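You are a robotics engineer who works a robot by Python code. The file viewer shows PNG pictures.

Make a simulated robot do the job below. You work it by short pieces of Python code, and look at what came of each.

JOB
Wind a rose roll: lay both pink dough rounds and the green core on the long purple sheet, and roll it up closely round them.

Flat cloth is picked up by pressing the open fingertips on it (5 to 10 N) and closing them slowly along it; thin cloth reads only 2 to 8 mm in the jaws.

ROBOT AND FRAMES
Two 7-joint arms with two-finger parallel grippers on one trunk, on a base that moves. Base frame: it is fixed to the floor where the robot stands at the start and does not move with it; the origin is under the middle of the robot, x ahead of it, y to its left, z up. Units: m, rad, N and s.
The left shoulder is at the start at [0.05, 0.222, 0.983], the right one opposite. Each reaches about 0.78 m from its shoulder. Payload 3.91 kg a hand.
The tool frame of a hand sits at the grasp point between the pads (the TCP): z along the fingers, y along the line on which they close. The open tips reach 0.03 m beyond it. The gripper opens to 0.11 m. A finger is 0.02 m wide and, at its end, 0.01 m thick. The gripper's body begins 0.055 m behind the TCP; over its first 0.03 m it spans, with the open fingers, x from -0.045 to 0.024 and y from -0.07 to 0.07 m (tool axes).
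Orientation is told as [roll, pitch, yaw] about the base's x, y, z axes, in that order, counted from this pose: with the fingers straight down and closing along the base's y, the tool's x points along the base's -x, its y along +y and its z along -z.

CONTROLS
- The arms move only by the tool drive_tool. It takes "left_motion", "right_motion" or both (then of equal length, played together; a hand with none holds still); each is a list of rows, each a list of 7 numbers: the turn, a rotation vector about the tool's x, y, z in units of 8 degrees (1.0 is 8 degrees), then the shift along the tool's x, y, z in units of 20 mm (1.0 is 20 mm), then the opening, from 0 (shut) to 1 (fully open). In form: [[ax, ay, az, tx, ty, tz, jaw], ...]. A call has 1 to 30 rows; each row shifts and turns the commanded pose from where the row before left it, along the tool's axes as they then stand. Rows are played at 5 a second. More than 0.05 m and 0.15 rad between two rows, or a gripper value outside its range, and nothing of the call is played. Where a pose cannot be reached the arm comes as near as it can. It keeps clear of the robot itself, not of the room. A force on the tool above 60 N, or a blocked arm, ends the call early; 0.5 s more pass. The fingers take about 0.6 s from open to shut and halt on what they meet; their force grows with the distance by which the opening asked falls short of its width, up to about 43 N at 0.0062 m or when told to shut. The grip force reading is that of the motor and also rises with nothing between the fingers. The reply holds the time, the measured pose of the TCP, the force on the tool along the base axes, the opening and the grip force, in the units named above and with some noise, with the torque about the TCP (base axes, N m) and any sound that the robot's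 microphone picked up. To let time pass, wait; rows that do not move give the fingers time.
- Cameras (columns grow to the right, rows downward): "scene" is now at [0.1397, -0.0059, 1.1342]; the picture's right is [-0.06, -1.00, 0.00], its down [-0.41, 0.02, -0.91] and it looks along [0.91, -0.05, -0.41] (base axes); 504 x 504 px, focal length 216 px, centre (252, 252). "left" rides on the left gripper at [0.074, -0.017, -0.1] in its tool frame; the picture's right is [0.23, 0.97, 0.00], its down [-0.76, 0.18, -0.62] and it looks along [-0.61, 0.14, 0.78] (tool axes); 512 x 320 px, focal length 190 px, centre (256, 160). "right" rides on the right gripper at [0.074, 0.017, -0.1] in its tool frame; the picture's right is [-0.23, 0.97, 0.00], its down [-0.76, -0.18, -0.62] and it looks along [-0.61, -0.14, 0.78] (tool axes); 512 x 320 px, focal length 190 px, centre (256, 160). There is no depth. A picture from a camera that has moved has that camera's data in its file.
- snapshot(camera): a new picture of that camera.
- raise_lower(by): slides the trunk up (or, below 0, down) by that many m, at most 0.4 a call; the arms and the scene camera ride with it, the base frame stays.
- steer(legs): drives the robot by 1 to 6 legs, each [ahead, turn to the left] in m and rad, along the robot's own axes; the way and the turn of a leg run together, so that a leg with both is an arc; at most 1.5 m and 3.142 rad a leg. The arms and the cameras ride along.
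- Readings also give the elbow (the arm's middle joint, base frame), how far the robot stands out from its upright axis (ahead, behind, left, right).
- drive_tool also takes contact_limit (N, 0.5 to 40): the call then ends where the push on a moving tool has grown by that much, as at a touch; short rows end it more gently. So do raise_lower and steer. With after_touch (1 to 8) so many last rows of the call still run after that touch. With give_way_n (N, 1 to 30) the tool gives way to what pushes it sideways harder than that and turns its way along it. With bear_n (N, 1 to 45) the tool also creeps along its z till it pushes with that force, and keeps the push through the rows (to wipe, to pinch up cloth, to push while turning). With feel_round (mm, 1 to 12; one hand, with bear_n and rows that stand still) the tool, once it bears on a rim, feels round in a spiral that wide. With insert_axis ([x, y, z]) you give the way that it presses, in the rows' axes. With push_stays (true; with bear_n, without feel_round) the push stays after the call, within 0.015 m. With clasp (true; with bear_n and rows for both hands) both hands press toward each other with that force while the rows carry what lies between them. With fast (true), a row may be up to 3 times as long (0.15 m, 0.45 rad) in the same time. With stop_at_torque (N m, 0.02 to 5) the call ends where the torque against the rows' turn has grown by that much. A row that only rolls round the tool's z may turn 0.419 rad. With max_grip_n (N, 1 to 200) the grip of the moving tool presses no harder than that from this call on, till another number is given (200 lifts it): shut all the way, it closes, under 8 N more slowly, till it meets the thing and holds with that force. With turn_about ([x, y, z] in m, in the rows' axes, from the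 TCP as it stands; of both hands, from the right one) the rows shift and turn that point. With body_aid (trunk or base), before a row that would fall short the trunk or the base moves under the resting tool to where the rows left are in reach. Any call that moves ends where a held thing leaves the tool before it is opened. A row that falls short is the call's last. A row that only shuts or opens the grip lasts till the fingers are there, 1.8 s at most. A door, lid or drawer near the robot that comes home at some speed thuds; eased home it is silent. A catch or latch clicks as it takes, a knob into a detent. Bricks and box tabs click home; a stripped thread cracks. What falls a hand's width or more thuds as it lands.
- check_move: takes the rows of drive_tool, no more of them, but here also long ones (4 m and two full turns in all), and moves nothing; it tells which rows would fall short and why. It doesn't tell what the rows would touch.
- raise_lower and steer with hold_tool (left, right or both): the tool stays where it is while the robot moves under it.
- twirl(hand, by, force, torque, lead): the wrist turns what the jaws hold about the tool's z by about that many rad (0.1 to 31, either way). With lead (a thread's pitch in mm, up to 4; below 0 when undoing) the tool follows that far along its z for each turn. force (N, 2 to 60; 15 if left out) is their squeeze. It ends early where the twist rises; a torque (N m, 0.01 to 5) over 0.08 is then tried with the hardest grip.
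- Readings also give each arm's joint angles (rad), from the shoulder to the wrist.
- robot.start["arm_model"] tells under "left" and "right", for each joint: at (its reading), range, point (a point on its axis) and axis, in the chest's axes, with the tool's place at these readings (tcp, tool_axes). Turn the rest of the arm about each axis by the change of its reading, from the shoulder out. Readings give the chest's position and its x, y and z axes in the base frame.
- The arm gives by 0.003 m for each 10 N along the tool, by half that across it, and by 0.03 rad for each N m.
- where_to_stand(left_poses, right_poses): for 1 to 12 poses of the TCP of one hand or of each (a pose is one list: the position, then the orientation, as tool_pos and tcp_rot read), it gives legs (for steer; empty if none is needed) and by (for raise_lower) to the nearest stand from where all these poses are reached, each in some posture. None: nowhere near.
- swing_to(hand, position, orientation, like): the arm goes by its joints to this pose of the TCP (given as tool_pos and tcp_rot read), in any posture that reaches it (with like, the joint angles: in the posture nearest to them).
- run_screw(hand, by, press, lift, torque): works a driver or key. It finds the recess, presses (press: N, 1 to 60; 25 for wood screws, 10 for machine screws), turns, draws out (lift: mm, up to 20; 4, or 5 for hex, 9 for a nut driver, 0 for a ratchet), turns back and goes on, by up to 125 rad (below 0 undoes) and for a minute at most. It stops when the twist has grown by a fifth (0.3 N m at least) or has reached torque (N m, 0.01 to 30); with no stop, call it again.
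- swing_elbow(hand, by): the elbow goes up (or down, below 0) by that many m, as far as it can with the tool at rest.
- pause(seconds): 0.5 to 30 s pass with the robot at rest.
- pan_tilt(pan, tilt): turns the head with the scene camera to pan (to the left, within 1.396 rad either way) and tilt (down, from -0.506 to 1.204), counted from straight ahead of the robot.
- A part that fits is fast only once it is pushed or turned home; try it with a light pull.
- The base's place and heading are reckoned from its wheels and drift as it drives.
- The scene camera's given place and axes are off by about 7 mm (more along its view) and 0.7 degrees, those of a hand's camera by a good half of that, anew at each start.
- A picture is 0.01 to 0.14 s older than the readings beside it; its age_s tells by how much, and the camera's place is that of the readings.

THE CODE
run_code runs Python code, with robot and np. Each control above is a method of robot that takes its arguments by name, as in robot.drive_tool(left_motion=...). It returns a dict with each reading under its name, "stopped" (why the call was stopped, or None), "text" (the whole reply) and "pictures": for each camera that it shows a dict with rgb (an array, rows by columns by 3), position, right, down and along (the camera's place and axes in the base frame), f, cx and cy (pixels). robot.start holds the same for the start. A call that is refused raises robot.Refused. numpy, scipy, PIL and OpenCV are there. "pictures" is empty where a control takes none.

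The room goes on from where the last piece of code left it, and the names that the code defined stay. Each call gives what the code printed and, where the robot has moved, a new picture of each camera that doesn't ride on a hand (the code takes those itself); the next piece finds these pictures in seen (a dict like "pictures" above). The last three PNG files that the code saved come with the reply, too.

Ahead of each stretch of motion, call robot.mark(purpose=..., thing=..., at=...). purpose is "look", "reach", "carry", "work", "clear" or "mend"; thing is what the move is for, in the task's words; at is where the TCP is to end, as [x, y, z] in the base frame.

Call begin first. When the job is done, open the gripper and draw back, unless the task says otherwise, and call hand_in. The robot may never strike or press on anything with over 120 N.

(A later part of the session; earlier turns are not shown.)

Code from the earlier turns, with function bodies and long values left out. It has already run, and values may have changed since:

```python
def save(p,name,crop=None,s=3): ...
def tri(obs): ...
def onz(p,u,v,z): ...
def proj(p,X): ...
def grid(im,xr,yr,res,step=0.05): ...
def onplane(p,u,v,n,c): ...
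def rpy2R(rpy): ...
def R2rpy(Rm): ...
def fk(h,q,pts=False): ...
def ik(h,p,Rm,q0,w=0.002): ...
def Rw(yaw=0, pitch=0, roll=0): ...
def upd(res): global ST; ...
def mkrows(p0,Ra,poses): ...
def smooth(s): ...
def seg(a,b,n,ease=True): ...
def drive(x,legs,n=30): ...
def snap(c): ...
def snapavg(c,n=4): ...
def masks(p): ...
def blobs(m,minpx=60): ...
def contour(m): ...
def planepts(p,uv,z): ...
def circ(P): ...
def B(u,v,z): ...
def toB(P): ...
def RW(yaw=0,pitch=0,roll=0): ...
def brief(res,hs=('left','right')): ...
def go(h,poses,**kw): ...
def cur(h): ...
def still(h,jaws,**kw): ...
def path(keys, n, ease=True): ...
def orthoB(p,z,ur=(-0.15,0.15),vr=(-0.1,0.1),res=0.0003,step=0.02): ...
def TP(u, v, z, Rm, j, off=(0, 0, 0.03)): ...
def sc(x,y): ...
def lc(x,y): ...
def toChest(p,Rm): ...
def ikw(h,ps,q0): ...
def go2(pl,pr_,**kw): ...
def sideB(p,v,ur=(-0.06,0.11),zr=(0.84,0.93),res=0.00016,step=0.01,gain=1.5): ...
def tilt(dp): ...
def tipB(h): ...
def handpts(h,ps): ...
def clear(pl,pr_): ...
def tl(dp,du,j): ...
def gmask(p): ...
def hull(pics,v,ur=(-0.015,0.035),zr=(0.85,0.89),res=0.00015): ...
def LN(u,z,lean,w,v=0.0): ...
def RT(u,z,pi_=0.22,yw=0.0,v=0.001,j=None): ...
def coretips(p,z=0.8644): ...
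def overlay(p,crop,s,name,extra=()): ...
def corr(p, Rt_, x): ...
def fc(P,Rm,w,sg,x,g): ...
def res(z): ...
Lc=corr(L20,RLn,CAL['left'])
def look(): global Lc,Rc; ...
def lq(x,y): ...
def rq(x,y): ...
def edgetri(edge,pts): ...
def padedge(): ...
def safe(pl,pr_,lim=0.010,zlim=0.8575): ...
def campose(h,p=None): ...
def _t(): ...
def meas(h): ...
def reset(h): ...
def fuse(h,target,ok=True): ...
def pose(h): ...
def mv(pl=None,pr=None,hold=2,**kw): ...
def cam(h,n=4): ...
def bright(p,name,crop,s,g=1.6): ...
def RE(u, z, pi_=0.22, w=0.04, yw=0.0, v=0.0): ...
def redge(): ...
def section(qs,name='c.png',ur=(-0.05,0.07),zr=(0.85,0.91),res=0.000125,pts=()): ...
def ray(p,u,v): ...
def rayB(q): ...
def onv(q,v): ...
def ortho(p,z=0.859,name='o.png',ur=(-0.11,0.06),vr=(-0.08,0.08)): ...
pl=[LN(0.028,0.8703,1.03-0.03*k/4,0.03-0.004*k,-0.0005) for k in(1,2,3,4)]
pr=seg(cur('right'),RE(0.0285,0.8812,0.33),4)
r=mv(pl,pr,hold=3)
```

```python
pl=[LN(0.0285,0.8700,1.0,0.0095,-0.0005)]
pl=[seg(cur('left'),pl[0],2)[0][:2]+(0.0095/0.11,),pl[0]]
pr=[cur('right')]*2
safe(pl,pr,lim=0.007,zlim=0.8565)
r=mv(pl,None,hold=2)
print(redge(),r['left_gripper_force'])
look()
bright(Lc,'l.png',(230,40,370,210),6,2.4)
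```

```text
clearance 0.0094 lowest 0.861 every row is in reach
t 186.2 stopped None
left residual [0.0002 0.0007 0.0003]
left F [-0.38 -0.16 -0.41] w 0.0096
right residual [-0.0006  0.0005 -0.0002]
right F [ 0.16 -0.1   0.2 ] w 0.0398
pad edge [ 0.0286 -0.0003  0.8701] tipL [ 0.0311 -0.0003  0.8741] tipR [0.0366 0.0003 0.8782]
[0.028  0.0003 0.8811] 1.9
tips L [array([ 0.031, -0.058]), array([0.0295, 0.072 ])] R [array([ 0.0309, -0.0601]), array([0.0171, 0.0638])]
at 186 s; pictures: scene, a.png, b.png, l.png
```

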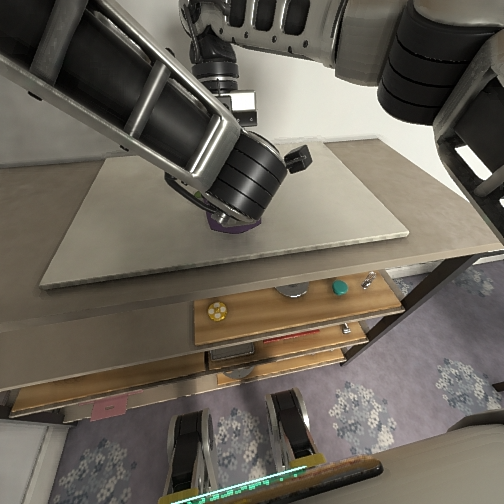

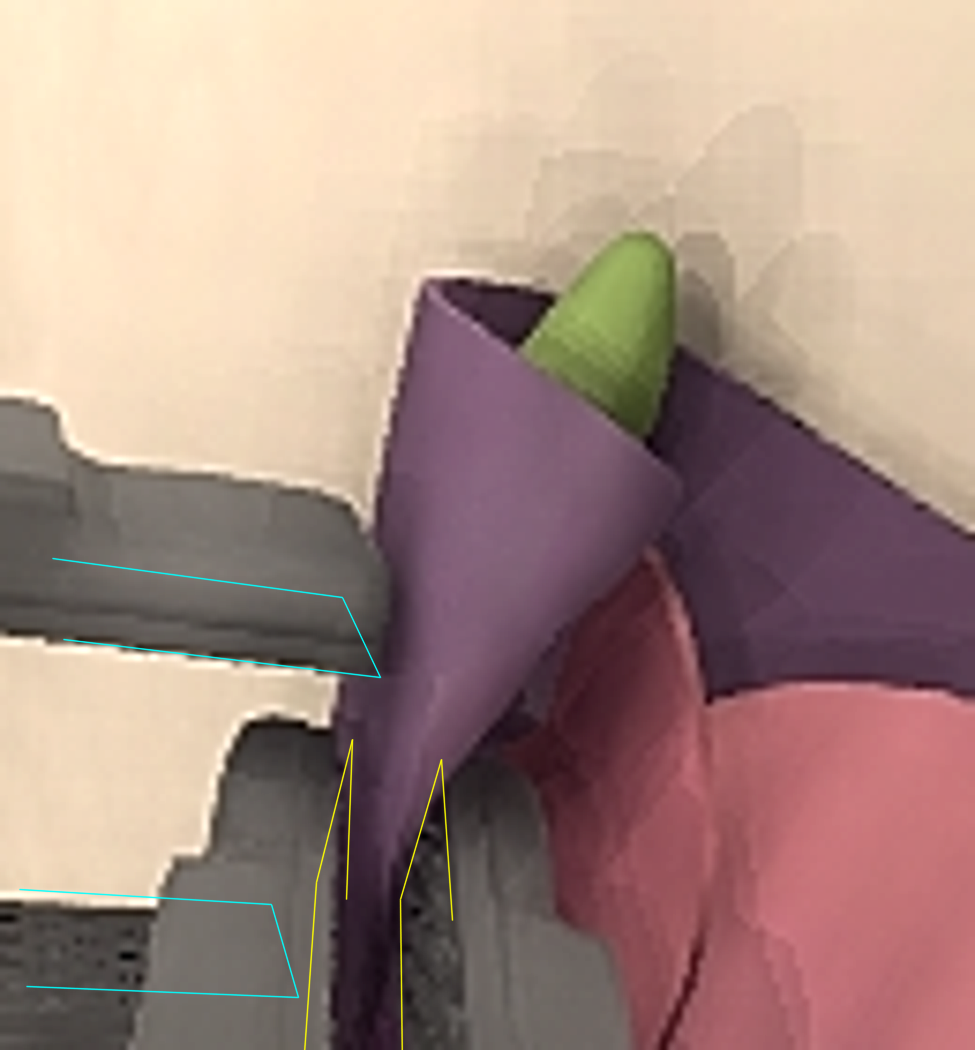

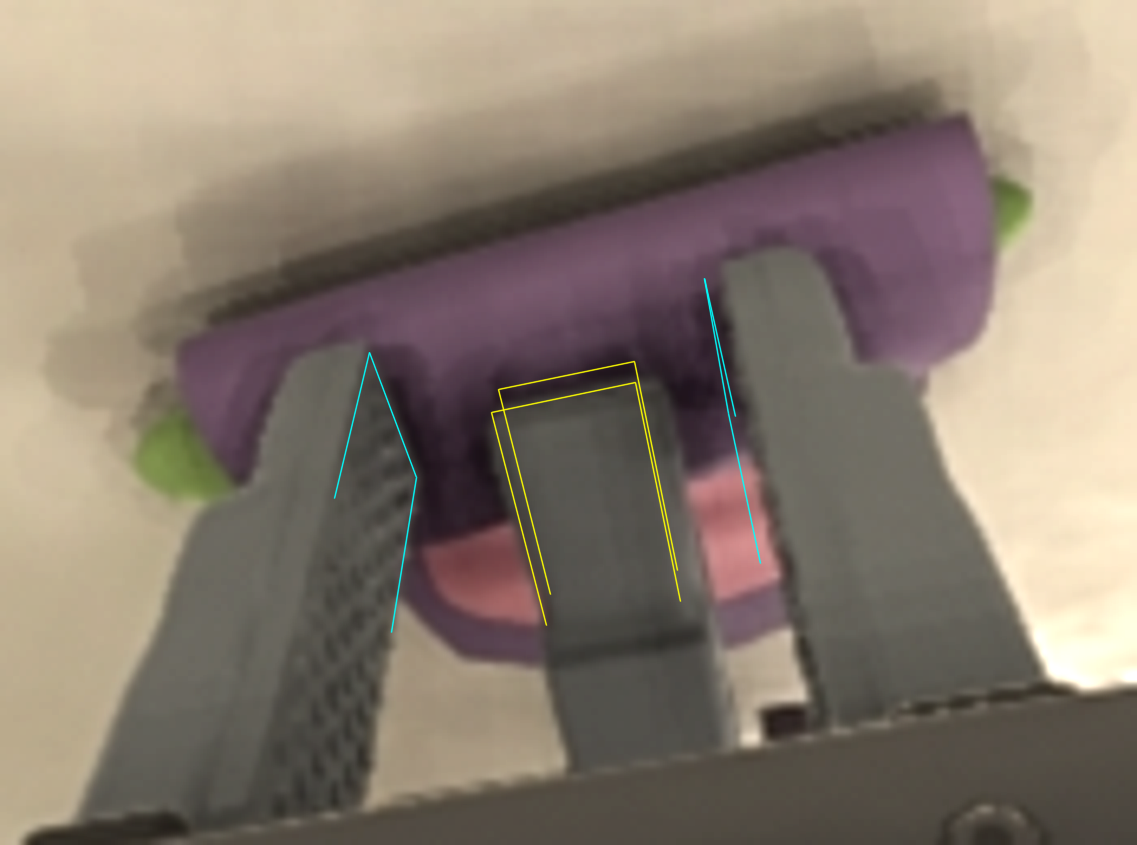

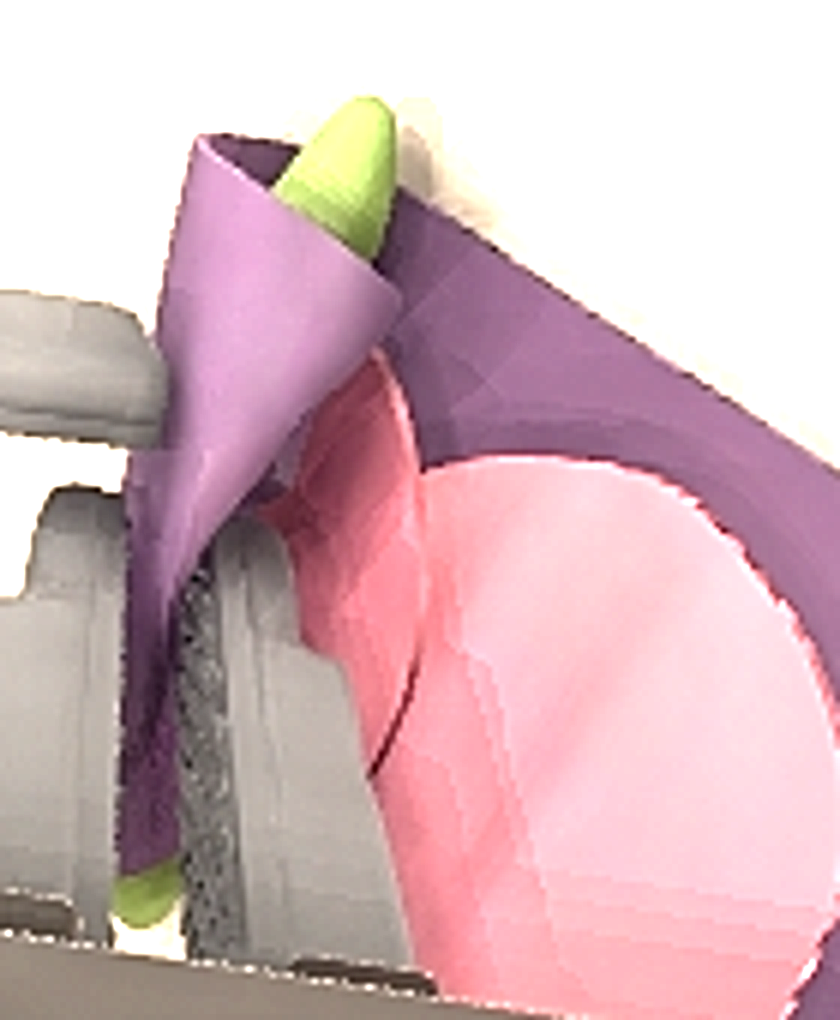

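```python
robot.mark(purpose='work',thing='purple sheet: lay the packet down on its end',at=[float(x) for x in RE(0.020,0.878,0.28)[0]])
pl=[LN(0.028,0.8695,1.0,0.016,-0.0005),LN(0.027,0.869,1.0,0.023,-0.0005),LN(0.025,0.869,1.0,0.03,-0.0005)]
pl+=path([pl[-1],LN(0.014,0.8695,1.0,0.03,-0.0005),LN(0.001,0.870,1.0,0.03,-0.0005)],7)
a=cur('right')
pr=[a]*3+path([a,RE(0.0245,0.880,0.31),RE(0.020,0.878,0.28)],7)
safe(pl,pr,lim=0.007,zlim=0.8565)
r=mv(pl,pr,hold=2)
print(redge())
look()
ortho(Lc,ur=(-0.09,0.08))
```

```text
clearance 0.0092 lowest 0.8606 every row is in reach
t 188.7 stopped None
left residual [-0.0011  0.0003  0.0008]
left F [-0.2   0.04  0.23] w 0.0302
right residual [-0.0014 -0.001   0.0001]
right F [ 0.04  0.18 -0.08] w 0.0398
pad edge [ 0.0006 -0.0004  0.8702] tipL [ 0.0088 -0.0004  0.8829] tipR [ 0.0282 -0.0003  0.8755]
[ 0.0195 -0.0003  0.878 ]
tips L [array([ 0.0296, -0.0598]), array([0.0237, 0.0663])] R [array([ 0.0277, -0.0598]), array([0.0165, 0.0625])]
at 189 s; pictures: scene, a.png, b.png, o.png
```

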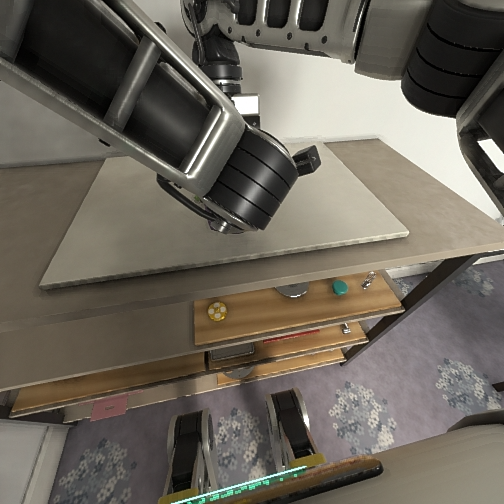

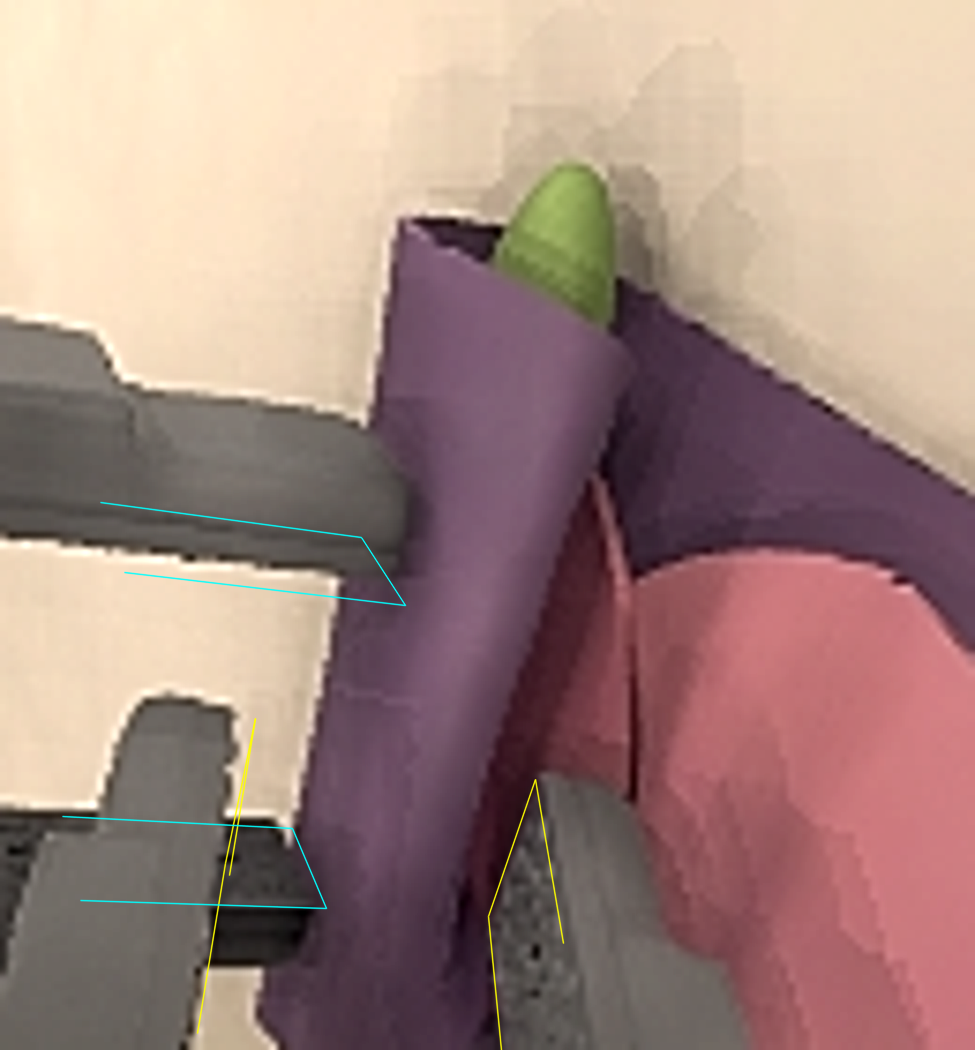

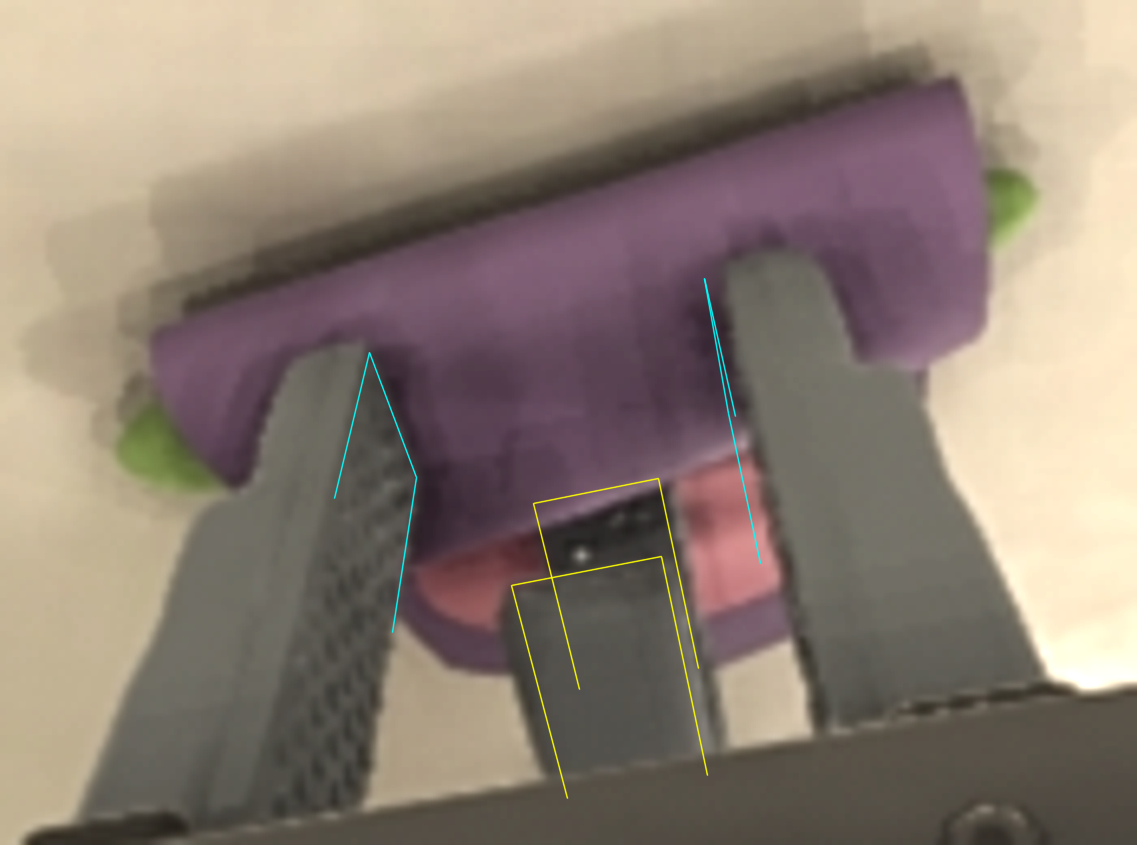

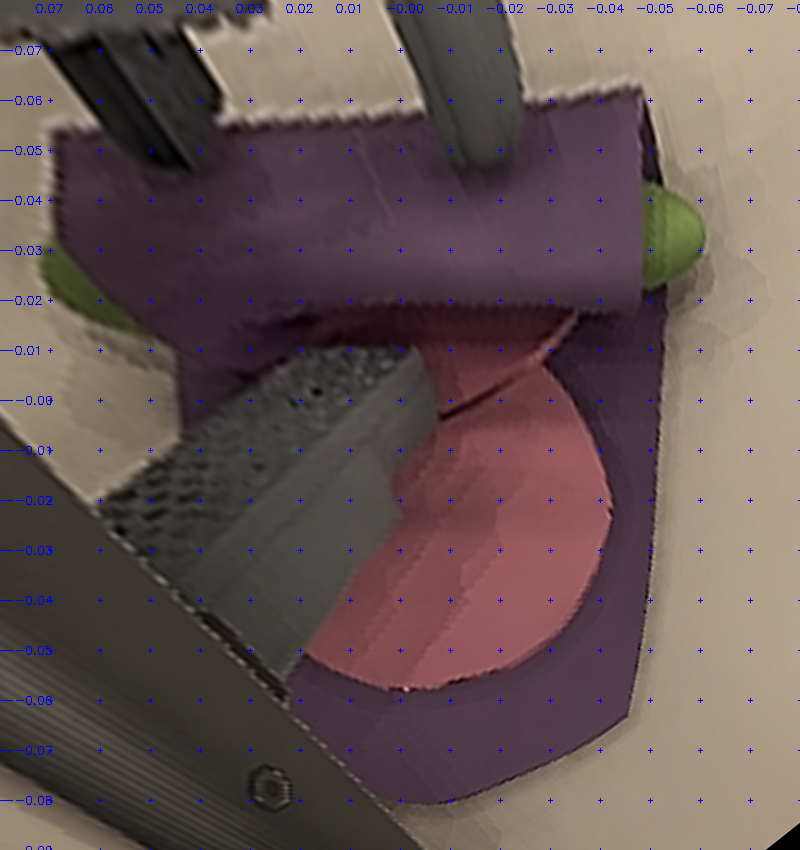

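```python
section([(lq(305,780),(255,0,0)),(lq(378,390),(255,100,100)),(rq(550,203),(0,0,255)),(rq(200,322),(0,150,255)),(rq(930,85),(150,0,255)),(rq(720,462),(0,0,255)),(rq(450,555),(0,150,255)),(rq(960,345),(150,0,255)),(lq(560,560),(0,150,150)),(lq(490,770),(0,150,0)),(lq(450,950),(100,150,0))],ur=(-0.04,0.08))
bright(Lc,'l.png',(220,30,360,210),6,2.4)
for x,y in [(152,340),(550,203),(958,75)]:
    print('back',toB(onz(*rq(x,y),0.862)))
for x,y in [(420,567),(550,522),(740,452),(975,337)]:
    print('front',toB(onz(*rq(x,y),0.874)))
```

```text
back [0.0367 0.0488 0.862 ]
back [ 0.0432 -0.0044  0.862 ]
back [ 0.0473 -0.0506  0.862 ]
front [-0.0041  0.0268  0.874 ]
front [0.0003 0.0064 0.874 ]
front [ 0.0071 -0.021   0.874 ]
front [ 0.0195 -0.0507  0.874 ]
at 189 s; pictures: c.png, l.png
```

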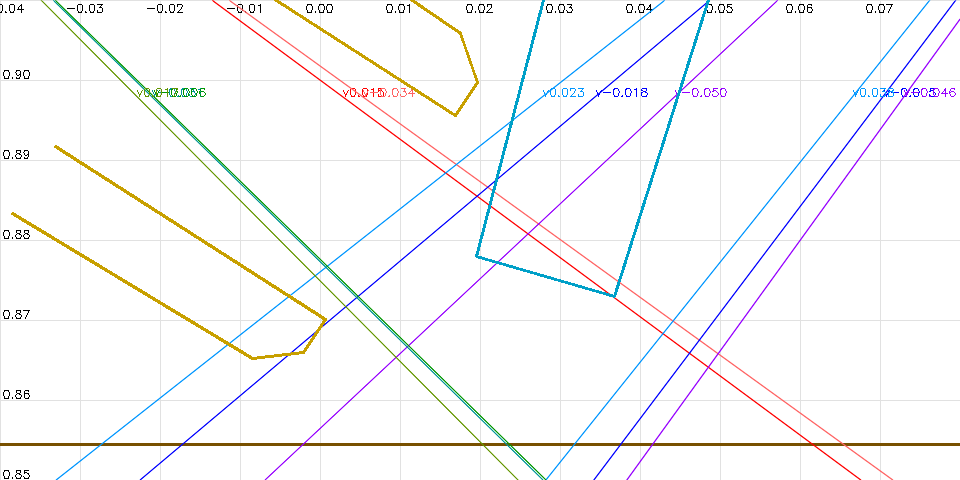

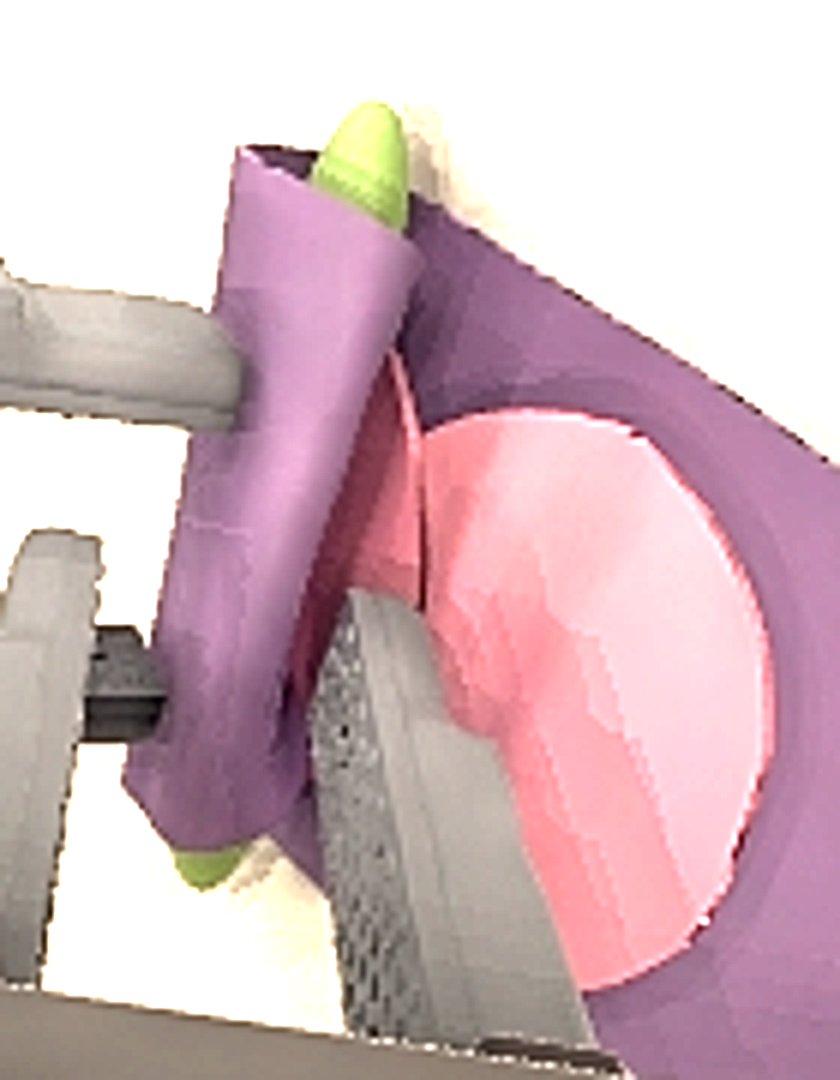

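```python
robot.mark(purpose='work',thing='purple sheet: roll it up round the core and rounds',at=[float(x) for x in RE(0.004,0.876,0.28)[0]])
pr=path([cur('right'),RE(0.012,0.8768,0.28,yw=-0.05),RE(0.004,0.876,0.28,yw=-0.10)],7)
pl=seg(cur('left'),LN(-0.009,0.8705,1.02,0.03,-0.0005),7)
safe(pl,pr,lim=0.007,zlim=0.8565)
r=mv(pl,pr,hold=2)
print(redge())
look()
ortho(Lc,ur=(-0.09,0.08))
```

```text
clearance 0.0093 lowest 0.8619 every row is in reach
t 190.6 stopped None
left residual [ 0.0008  0.0004 -0.0006]
left F [-0.1  -0.38  0.17] w 0.0302
right residual [ 0.0022  0.0005 -0.0005]
right F [0.6  0.07 1.31] w 0.0398
pad edge [-0.0088 -0.0004  0.8702] tipL [-0.0009 -0.0004  0.8831] tipR [ 0.0133 -0.0008  0.8734]
[0.0047 0.0001 0.8758]
tips L [array([ 0.0233, -0.0593]), array([0.0223, 0.0683])] R [array([ 0.0136, -0.0616]), array([0.0114, 0.0625])]
at 191 s; pictures: scene, a.png, b.png, o.png
```

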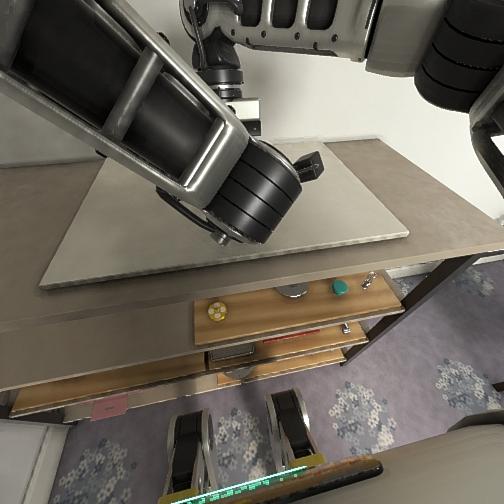

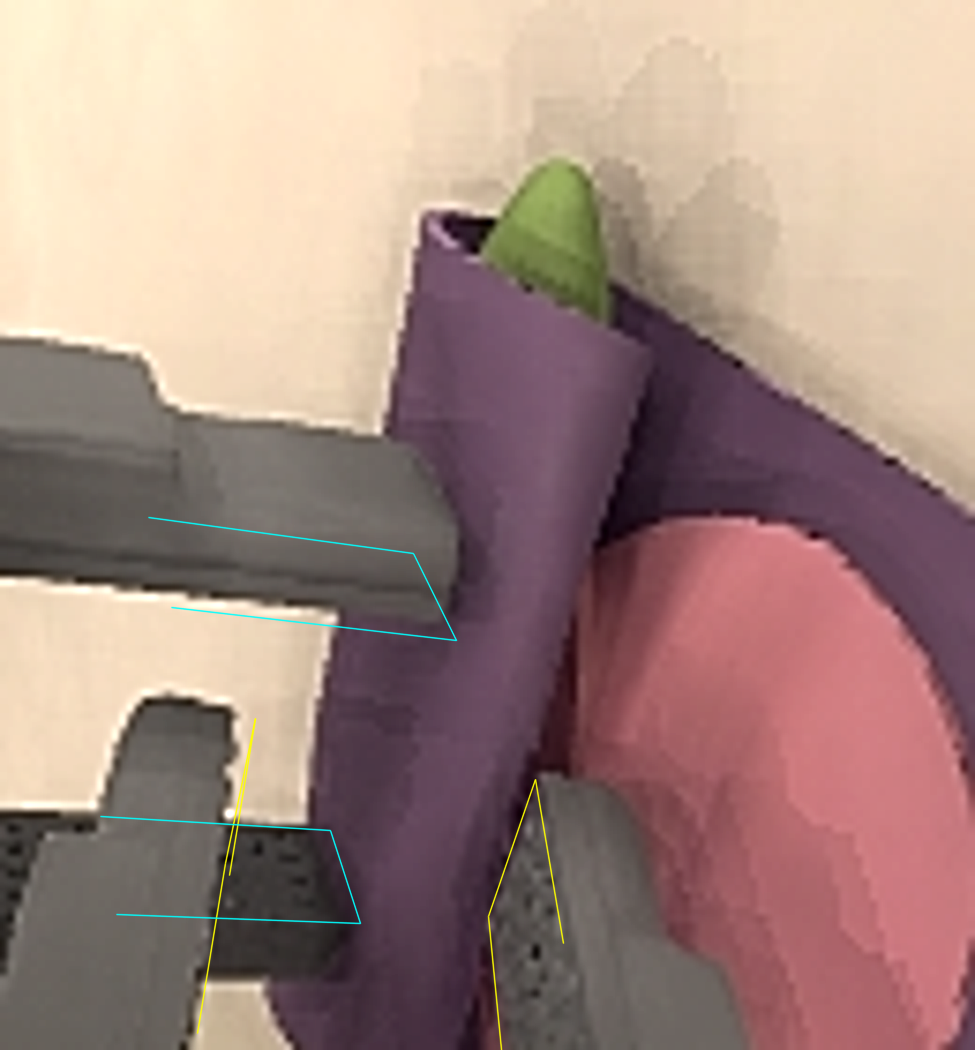

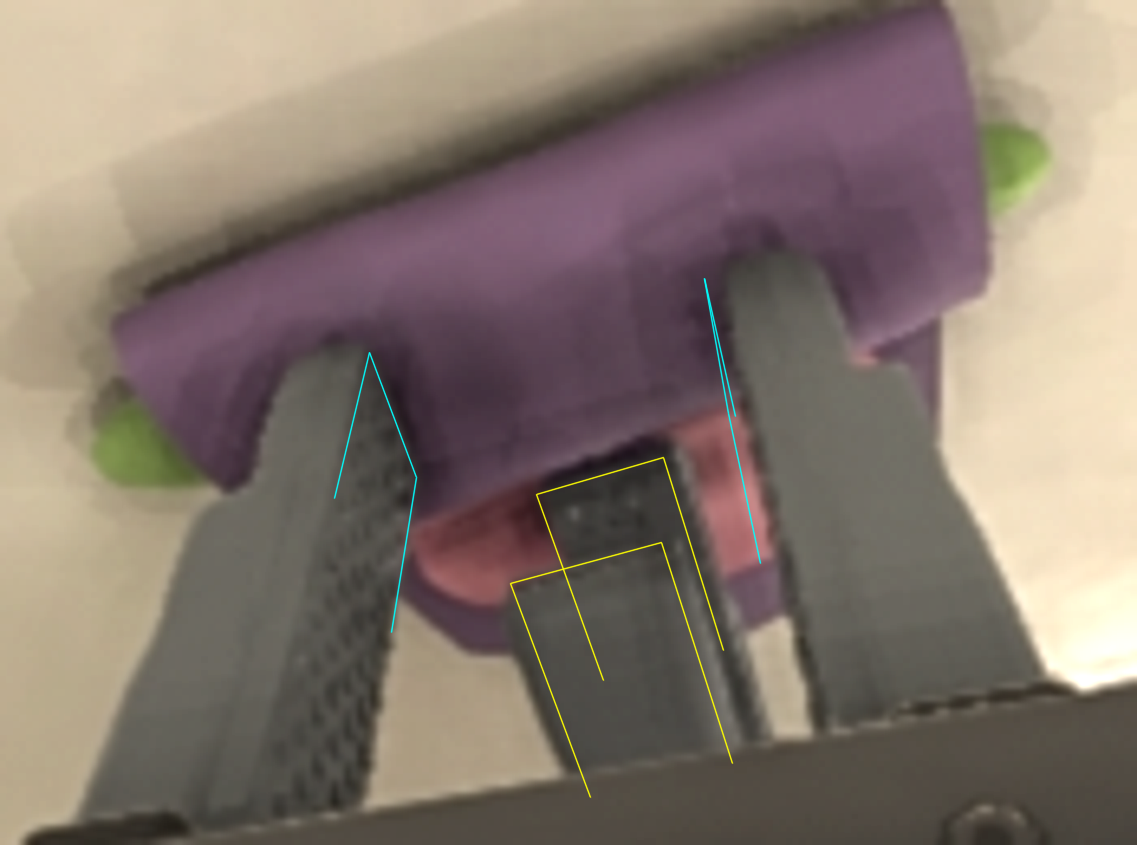

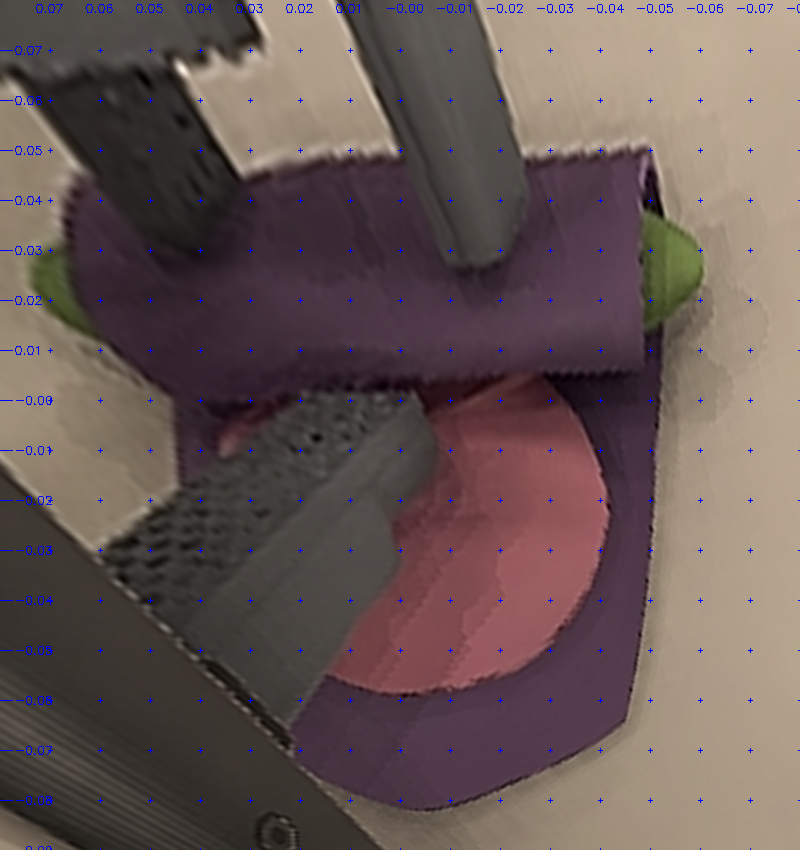

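```python
section([(lq(316,760),(255,0,0)),(lq(392,400),(255,100,100)),(rq(550,143),(0,0,255)),(rq(160,300),(0,150,255)),(rq(910,10),(150,0,255)),(rq(600,452),(0,0,255)),(rq(440,515),(0,150,255)),(rq(960,303),(150,0,255)),(lq(640,420),(0,150,150)),(lq(530,765),(0,150,0)),(lq(478,950),(100,150,0))],ur=(-0.05,0.07))
bright(Lc,'l.png',(220,30,360,210),6,2.4)
for x,y in [(113,325),(550,143),(945,3)]:
    print('back',toB(onz(*rq(x,y),0.862)))
```

```text
back [0.0329 0.0476 0.862 ]
back [ 0.0367 -0.0095  0.862 ]
back [ 0.0369 -0.0522  0.862 ]
at 191 s; pictures: c.png, l.png
```

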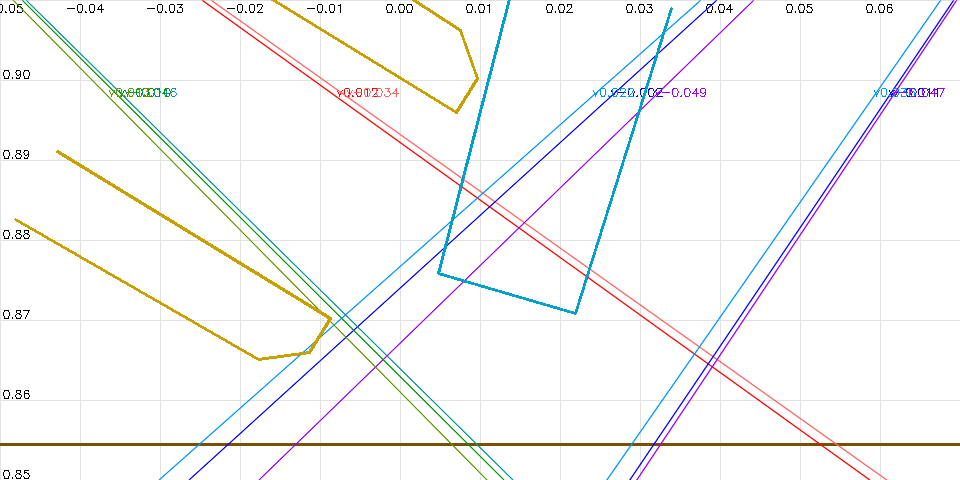

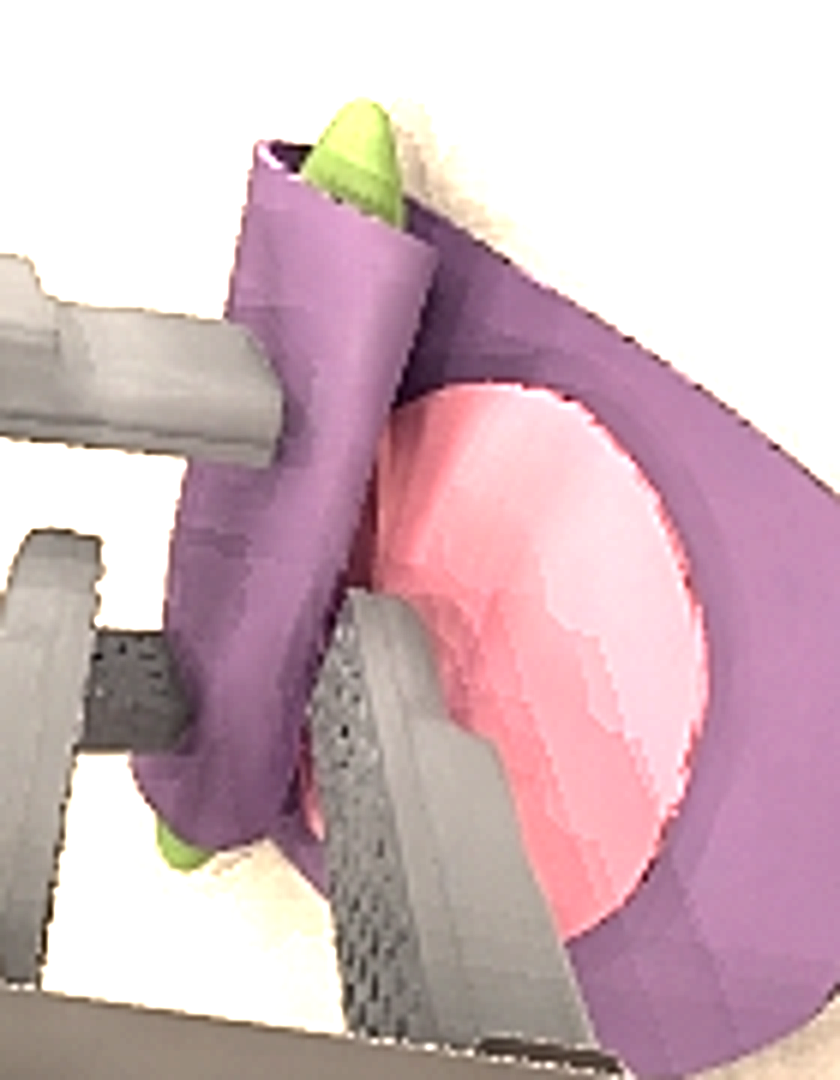

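```python
pl=path([cur('left'),LN(-0.006,0.8745,1.02,0.03,-0.0005),LN(-0.001,0.8745,1.02,0.03,-0.0005)],4)
a=cur('right')
pr=[a,a]+path([a,RE(0.010,0.885,0.30,yw=-0.08),RE(0.028,0.887,0.26,yw=-0.06),RE(0.042,0.876,0.22,yw=-0.04),RE(0.042,0.8618,0.2,yw=-0.04)],11)
pl+=[pl[-1]]*(len(pr)-len(pl))
safe(pl,pr,lim=0.007,zlim=0.857)
r=mv(pl,pr,hold=1)
print(redge())
look()
bright(Lc,'l.png',(220,30,360,210),6,2.4)
```

```text
clearance 0.009 lowest 0.8578 every row is in reach
t 193.6 stopped None
left residual [ 0.0002  0.0005 -0.0006]
left F [-0.03 -0.91  0.  ] w 0.0302
right residual [ 0.     -0.0012  0.0011]
right F [ 0.81 -0.72  1.  ] w 0.0398
pad edge [-0.001  -0.0003  0.8742] tipL [ 0.0069 -0.0003  0.8871] tipR [ 0.0508 -0.0007  0.8604]
[ 0.042  -0.0004  0.8622]
tips L [array([ 0.024 , -0.0591]), array([0.0198, 0.0655])] R [array([ 0.0197, -0.0598])]
at 194 s; pictures: scene, a.png, b.png, l.png
```

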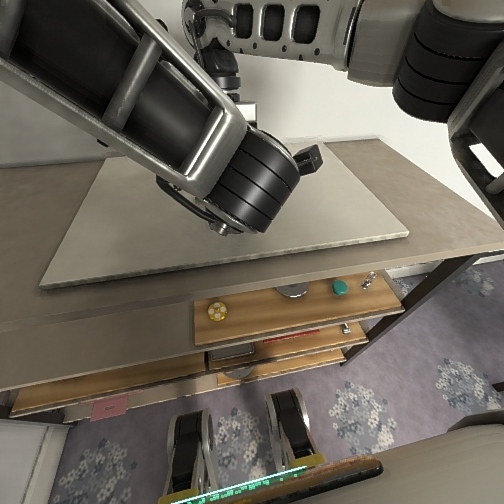

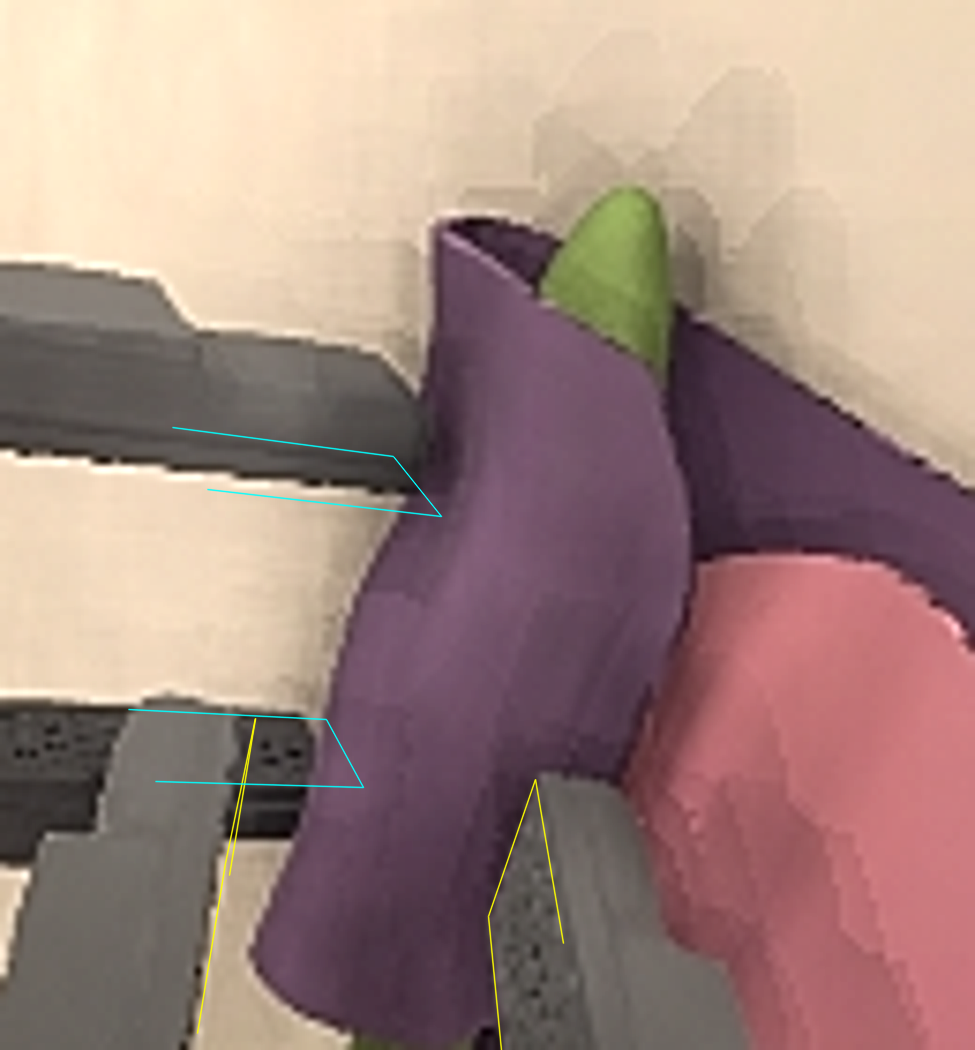

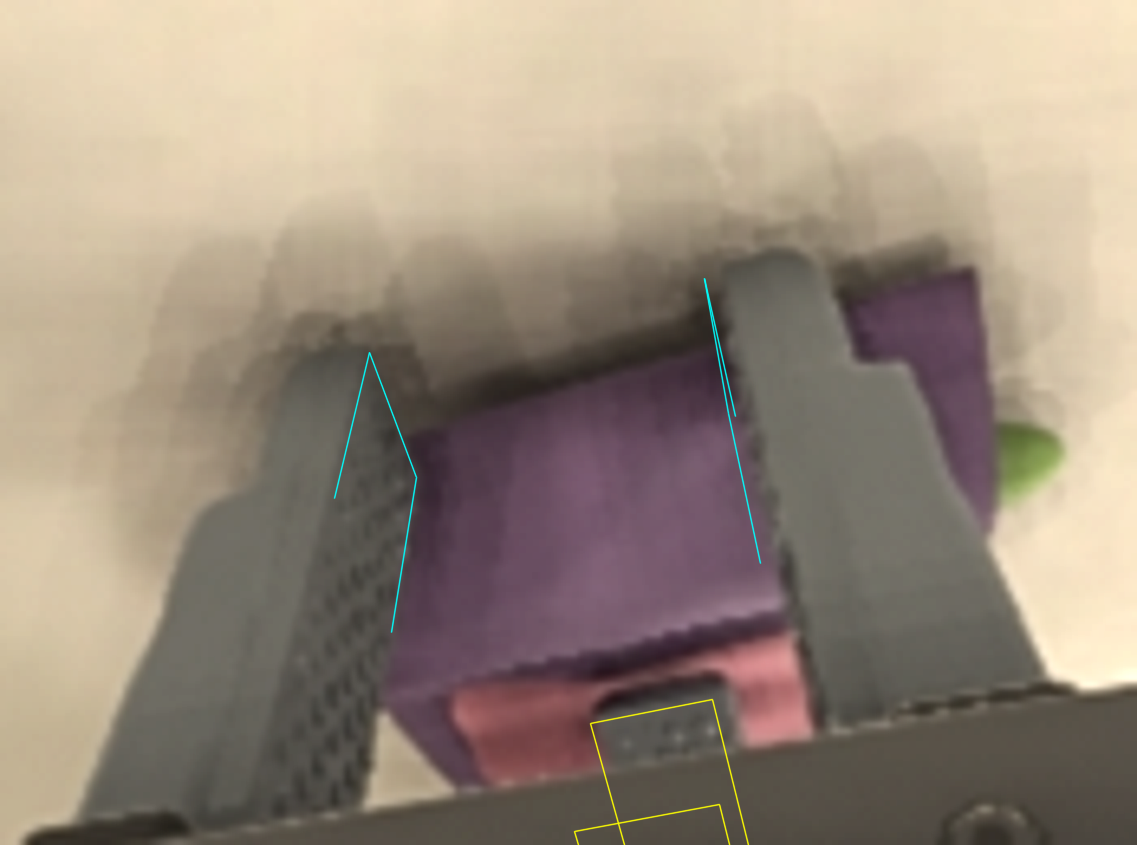

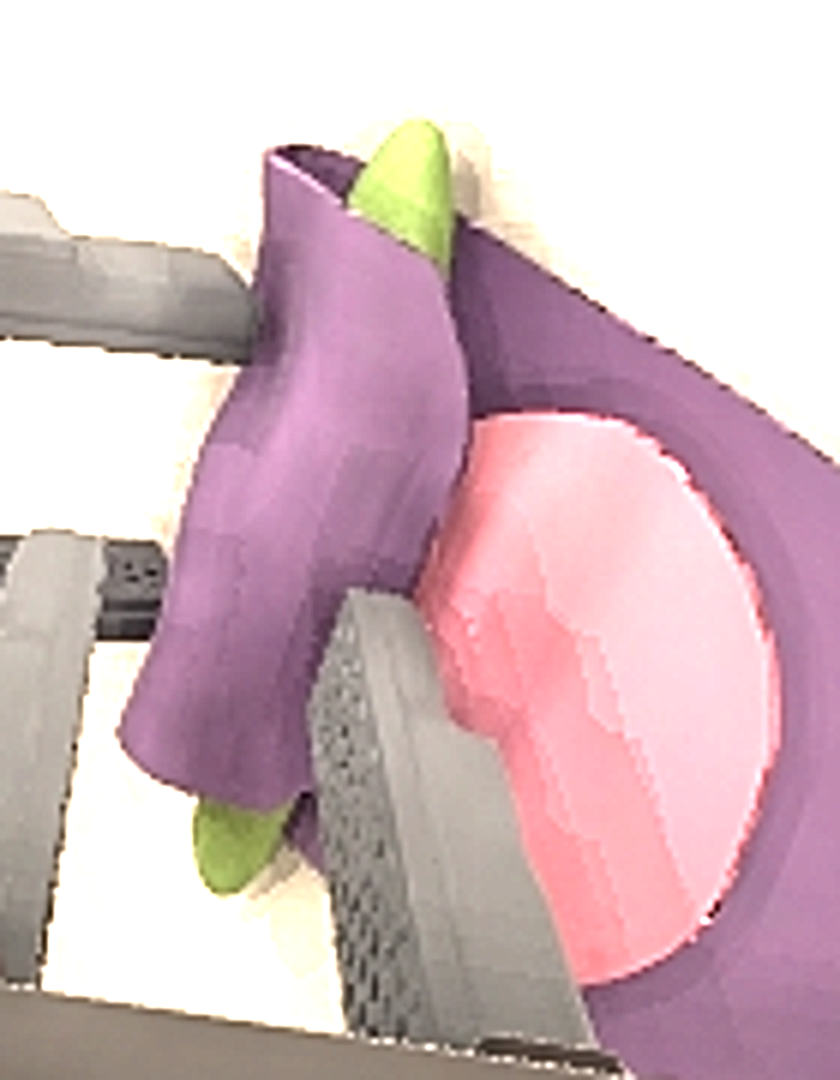

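```python
edge=[(650,375),(672,440),(690,510),(692,580),(678,650),(650,715),(625,780)]
edgetri(edge,[(700,655),(740,643),(780,632)])
for x,y in [(400,700),(460,688),(520,680),(580,676),(640,668)]:
    print(toB(onz(*rq(x,y),0.861)))
section([(lq(335,680),(255,0,0)),(rq(560,392),(0,0,255)),(rq(620,645),(0,0,255)),(lq(625,780),(200,0,200)),(lq(678,650),(200,0,200))],ur=(-0.05,0.07))
ortho(Lc,ur=(-0.09,0.08))
for p_ in(0.15,0.2,0.25):
    print(p_,robot.check_move(right_motion=mkrows(*pose('right'),[RE(0.064,0.862,p_)]))['text'][:100])
```

```text
(700, 655) [-0.0036 -0.0091  0.8639] [0.0008, 0.0008]
(740, 643) [-0.0036 -0.0145  0.8637] [0.0, 0.0]
(780, 632) [-0.0034 -0.0207  0.8634] [0.0, 0.0]
[-0.0037  0.0394  0.861 ]
[-0.0038  0.0295  0.861 ]
[-0.005  0.02   0.861]
[-0.0072  0.0109  0.861 ]
[-0.0083  0.0015  0.861 ]
0.15 every row is in reach
0.2 every row is in reach
0.25 every row is in reach
at 194 s; pictures: scene, c.png, o.png
```

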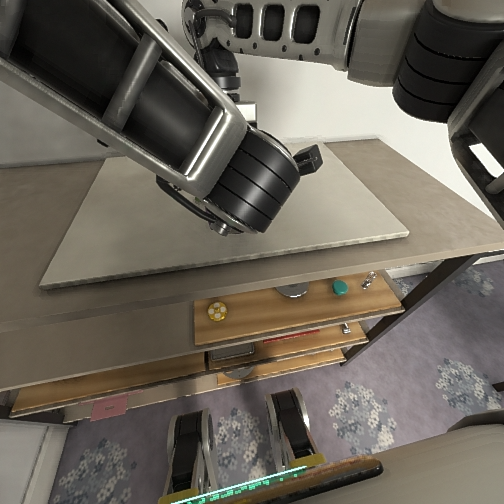

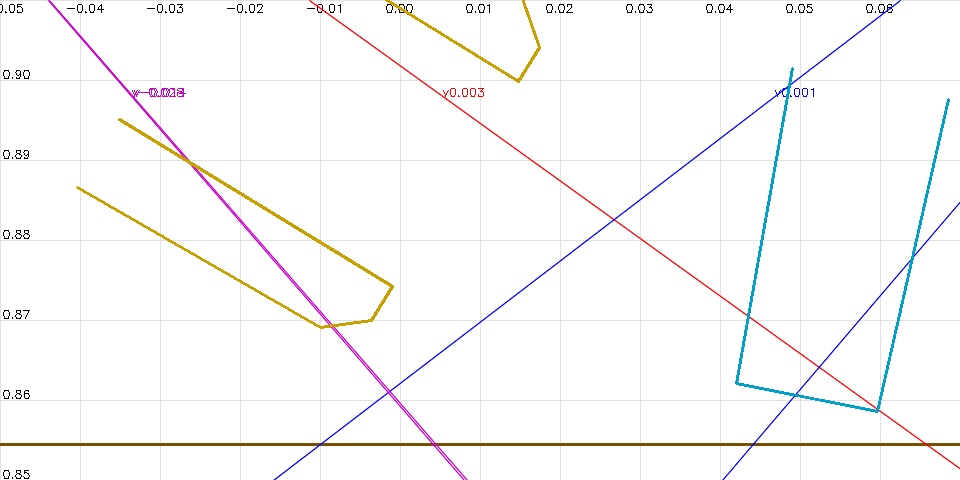

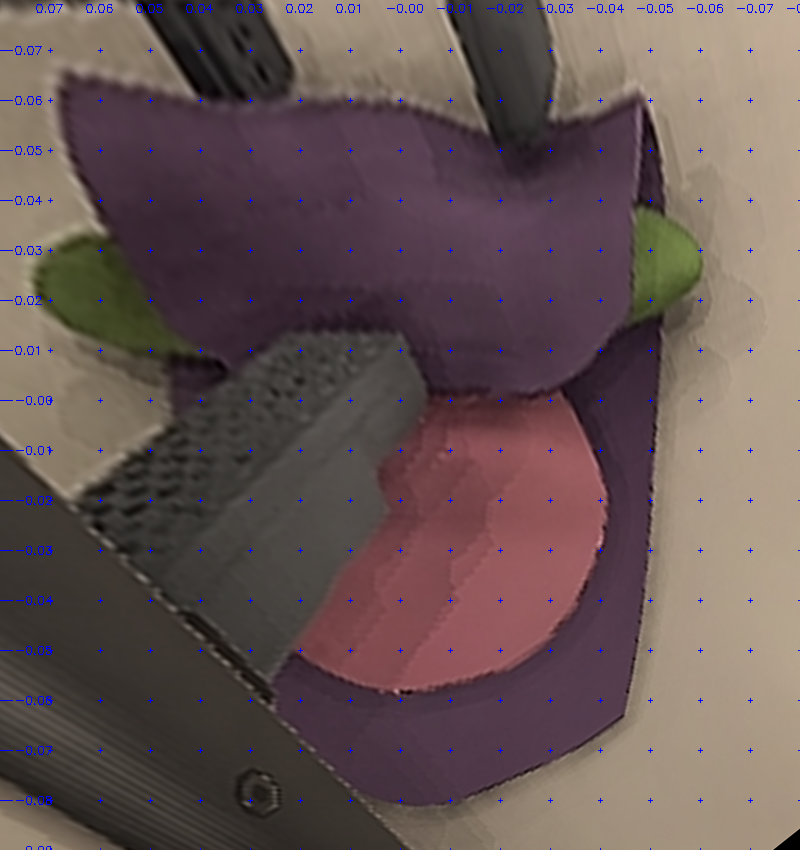

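```python
robot.mark(purpose='mend',thing='purple sheet: push the slipped end back against the core',at=[float(x) for x in LN(0.035,0.8685,1.03,0.03)[0]])
pl=path([cur('left'),LN(-0.0022,0.8705,1.02,0.03,-0.0005),LN(0.002,0.8693,1.02,0.03,-0.0005),LN(0.017,0.8695,1.03,0.03,-0.0005)],9)
pr=seg(cur('right'),RE(0.060,0.8625,0.2,yw=-0.04),8);pr+=[pr[-1]]
safe(pl,pr,lim=0.007,zlim=0.857)
r=mv(pl,pr,hold=2)
print(redge())
look()
ortho(Lc,ur=(-0.09,0.08))
```

```text
clearance 0.028 lowest 0.8582 every row is in reach
t 195.8 stopped None
left residual [-0.0002  0.0008 -0.0009]
left F [-0.48  0.08  0.48] w 0.0302
right residual [-0.0007 -0.0009 -0.0015]
right F [ 0.38 -0.44  0.01] w 0.0398
pad edge [ 0.0168 -0.0003  0.8691] tipL [ 0.0246 -0.0002  0.882 ] tipR [ 0.0686 -0.0006  0.8602]
[ 0.0597 -0.0003  0.862 ]
tips L [array([ 0.0429, -0.0574]), array([0.0292, 0.0677])] R [array([ 0.0381, -0.0602])]
at 196 s; pictures: scene, a.png, b.png, o.png
```

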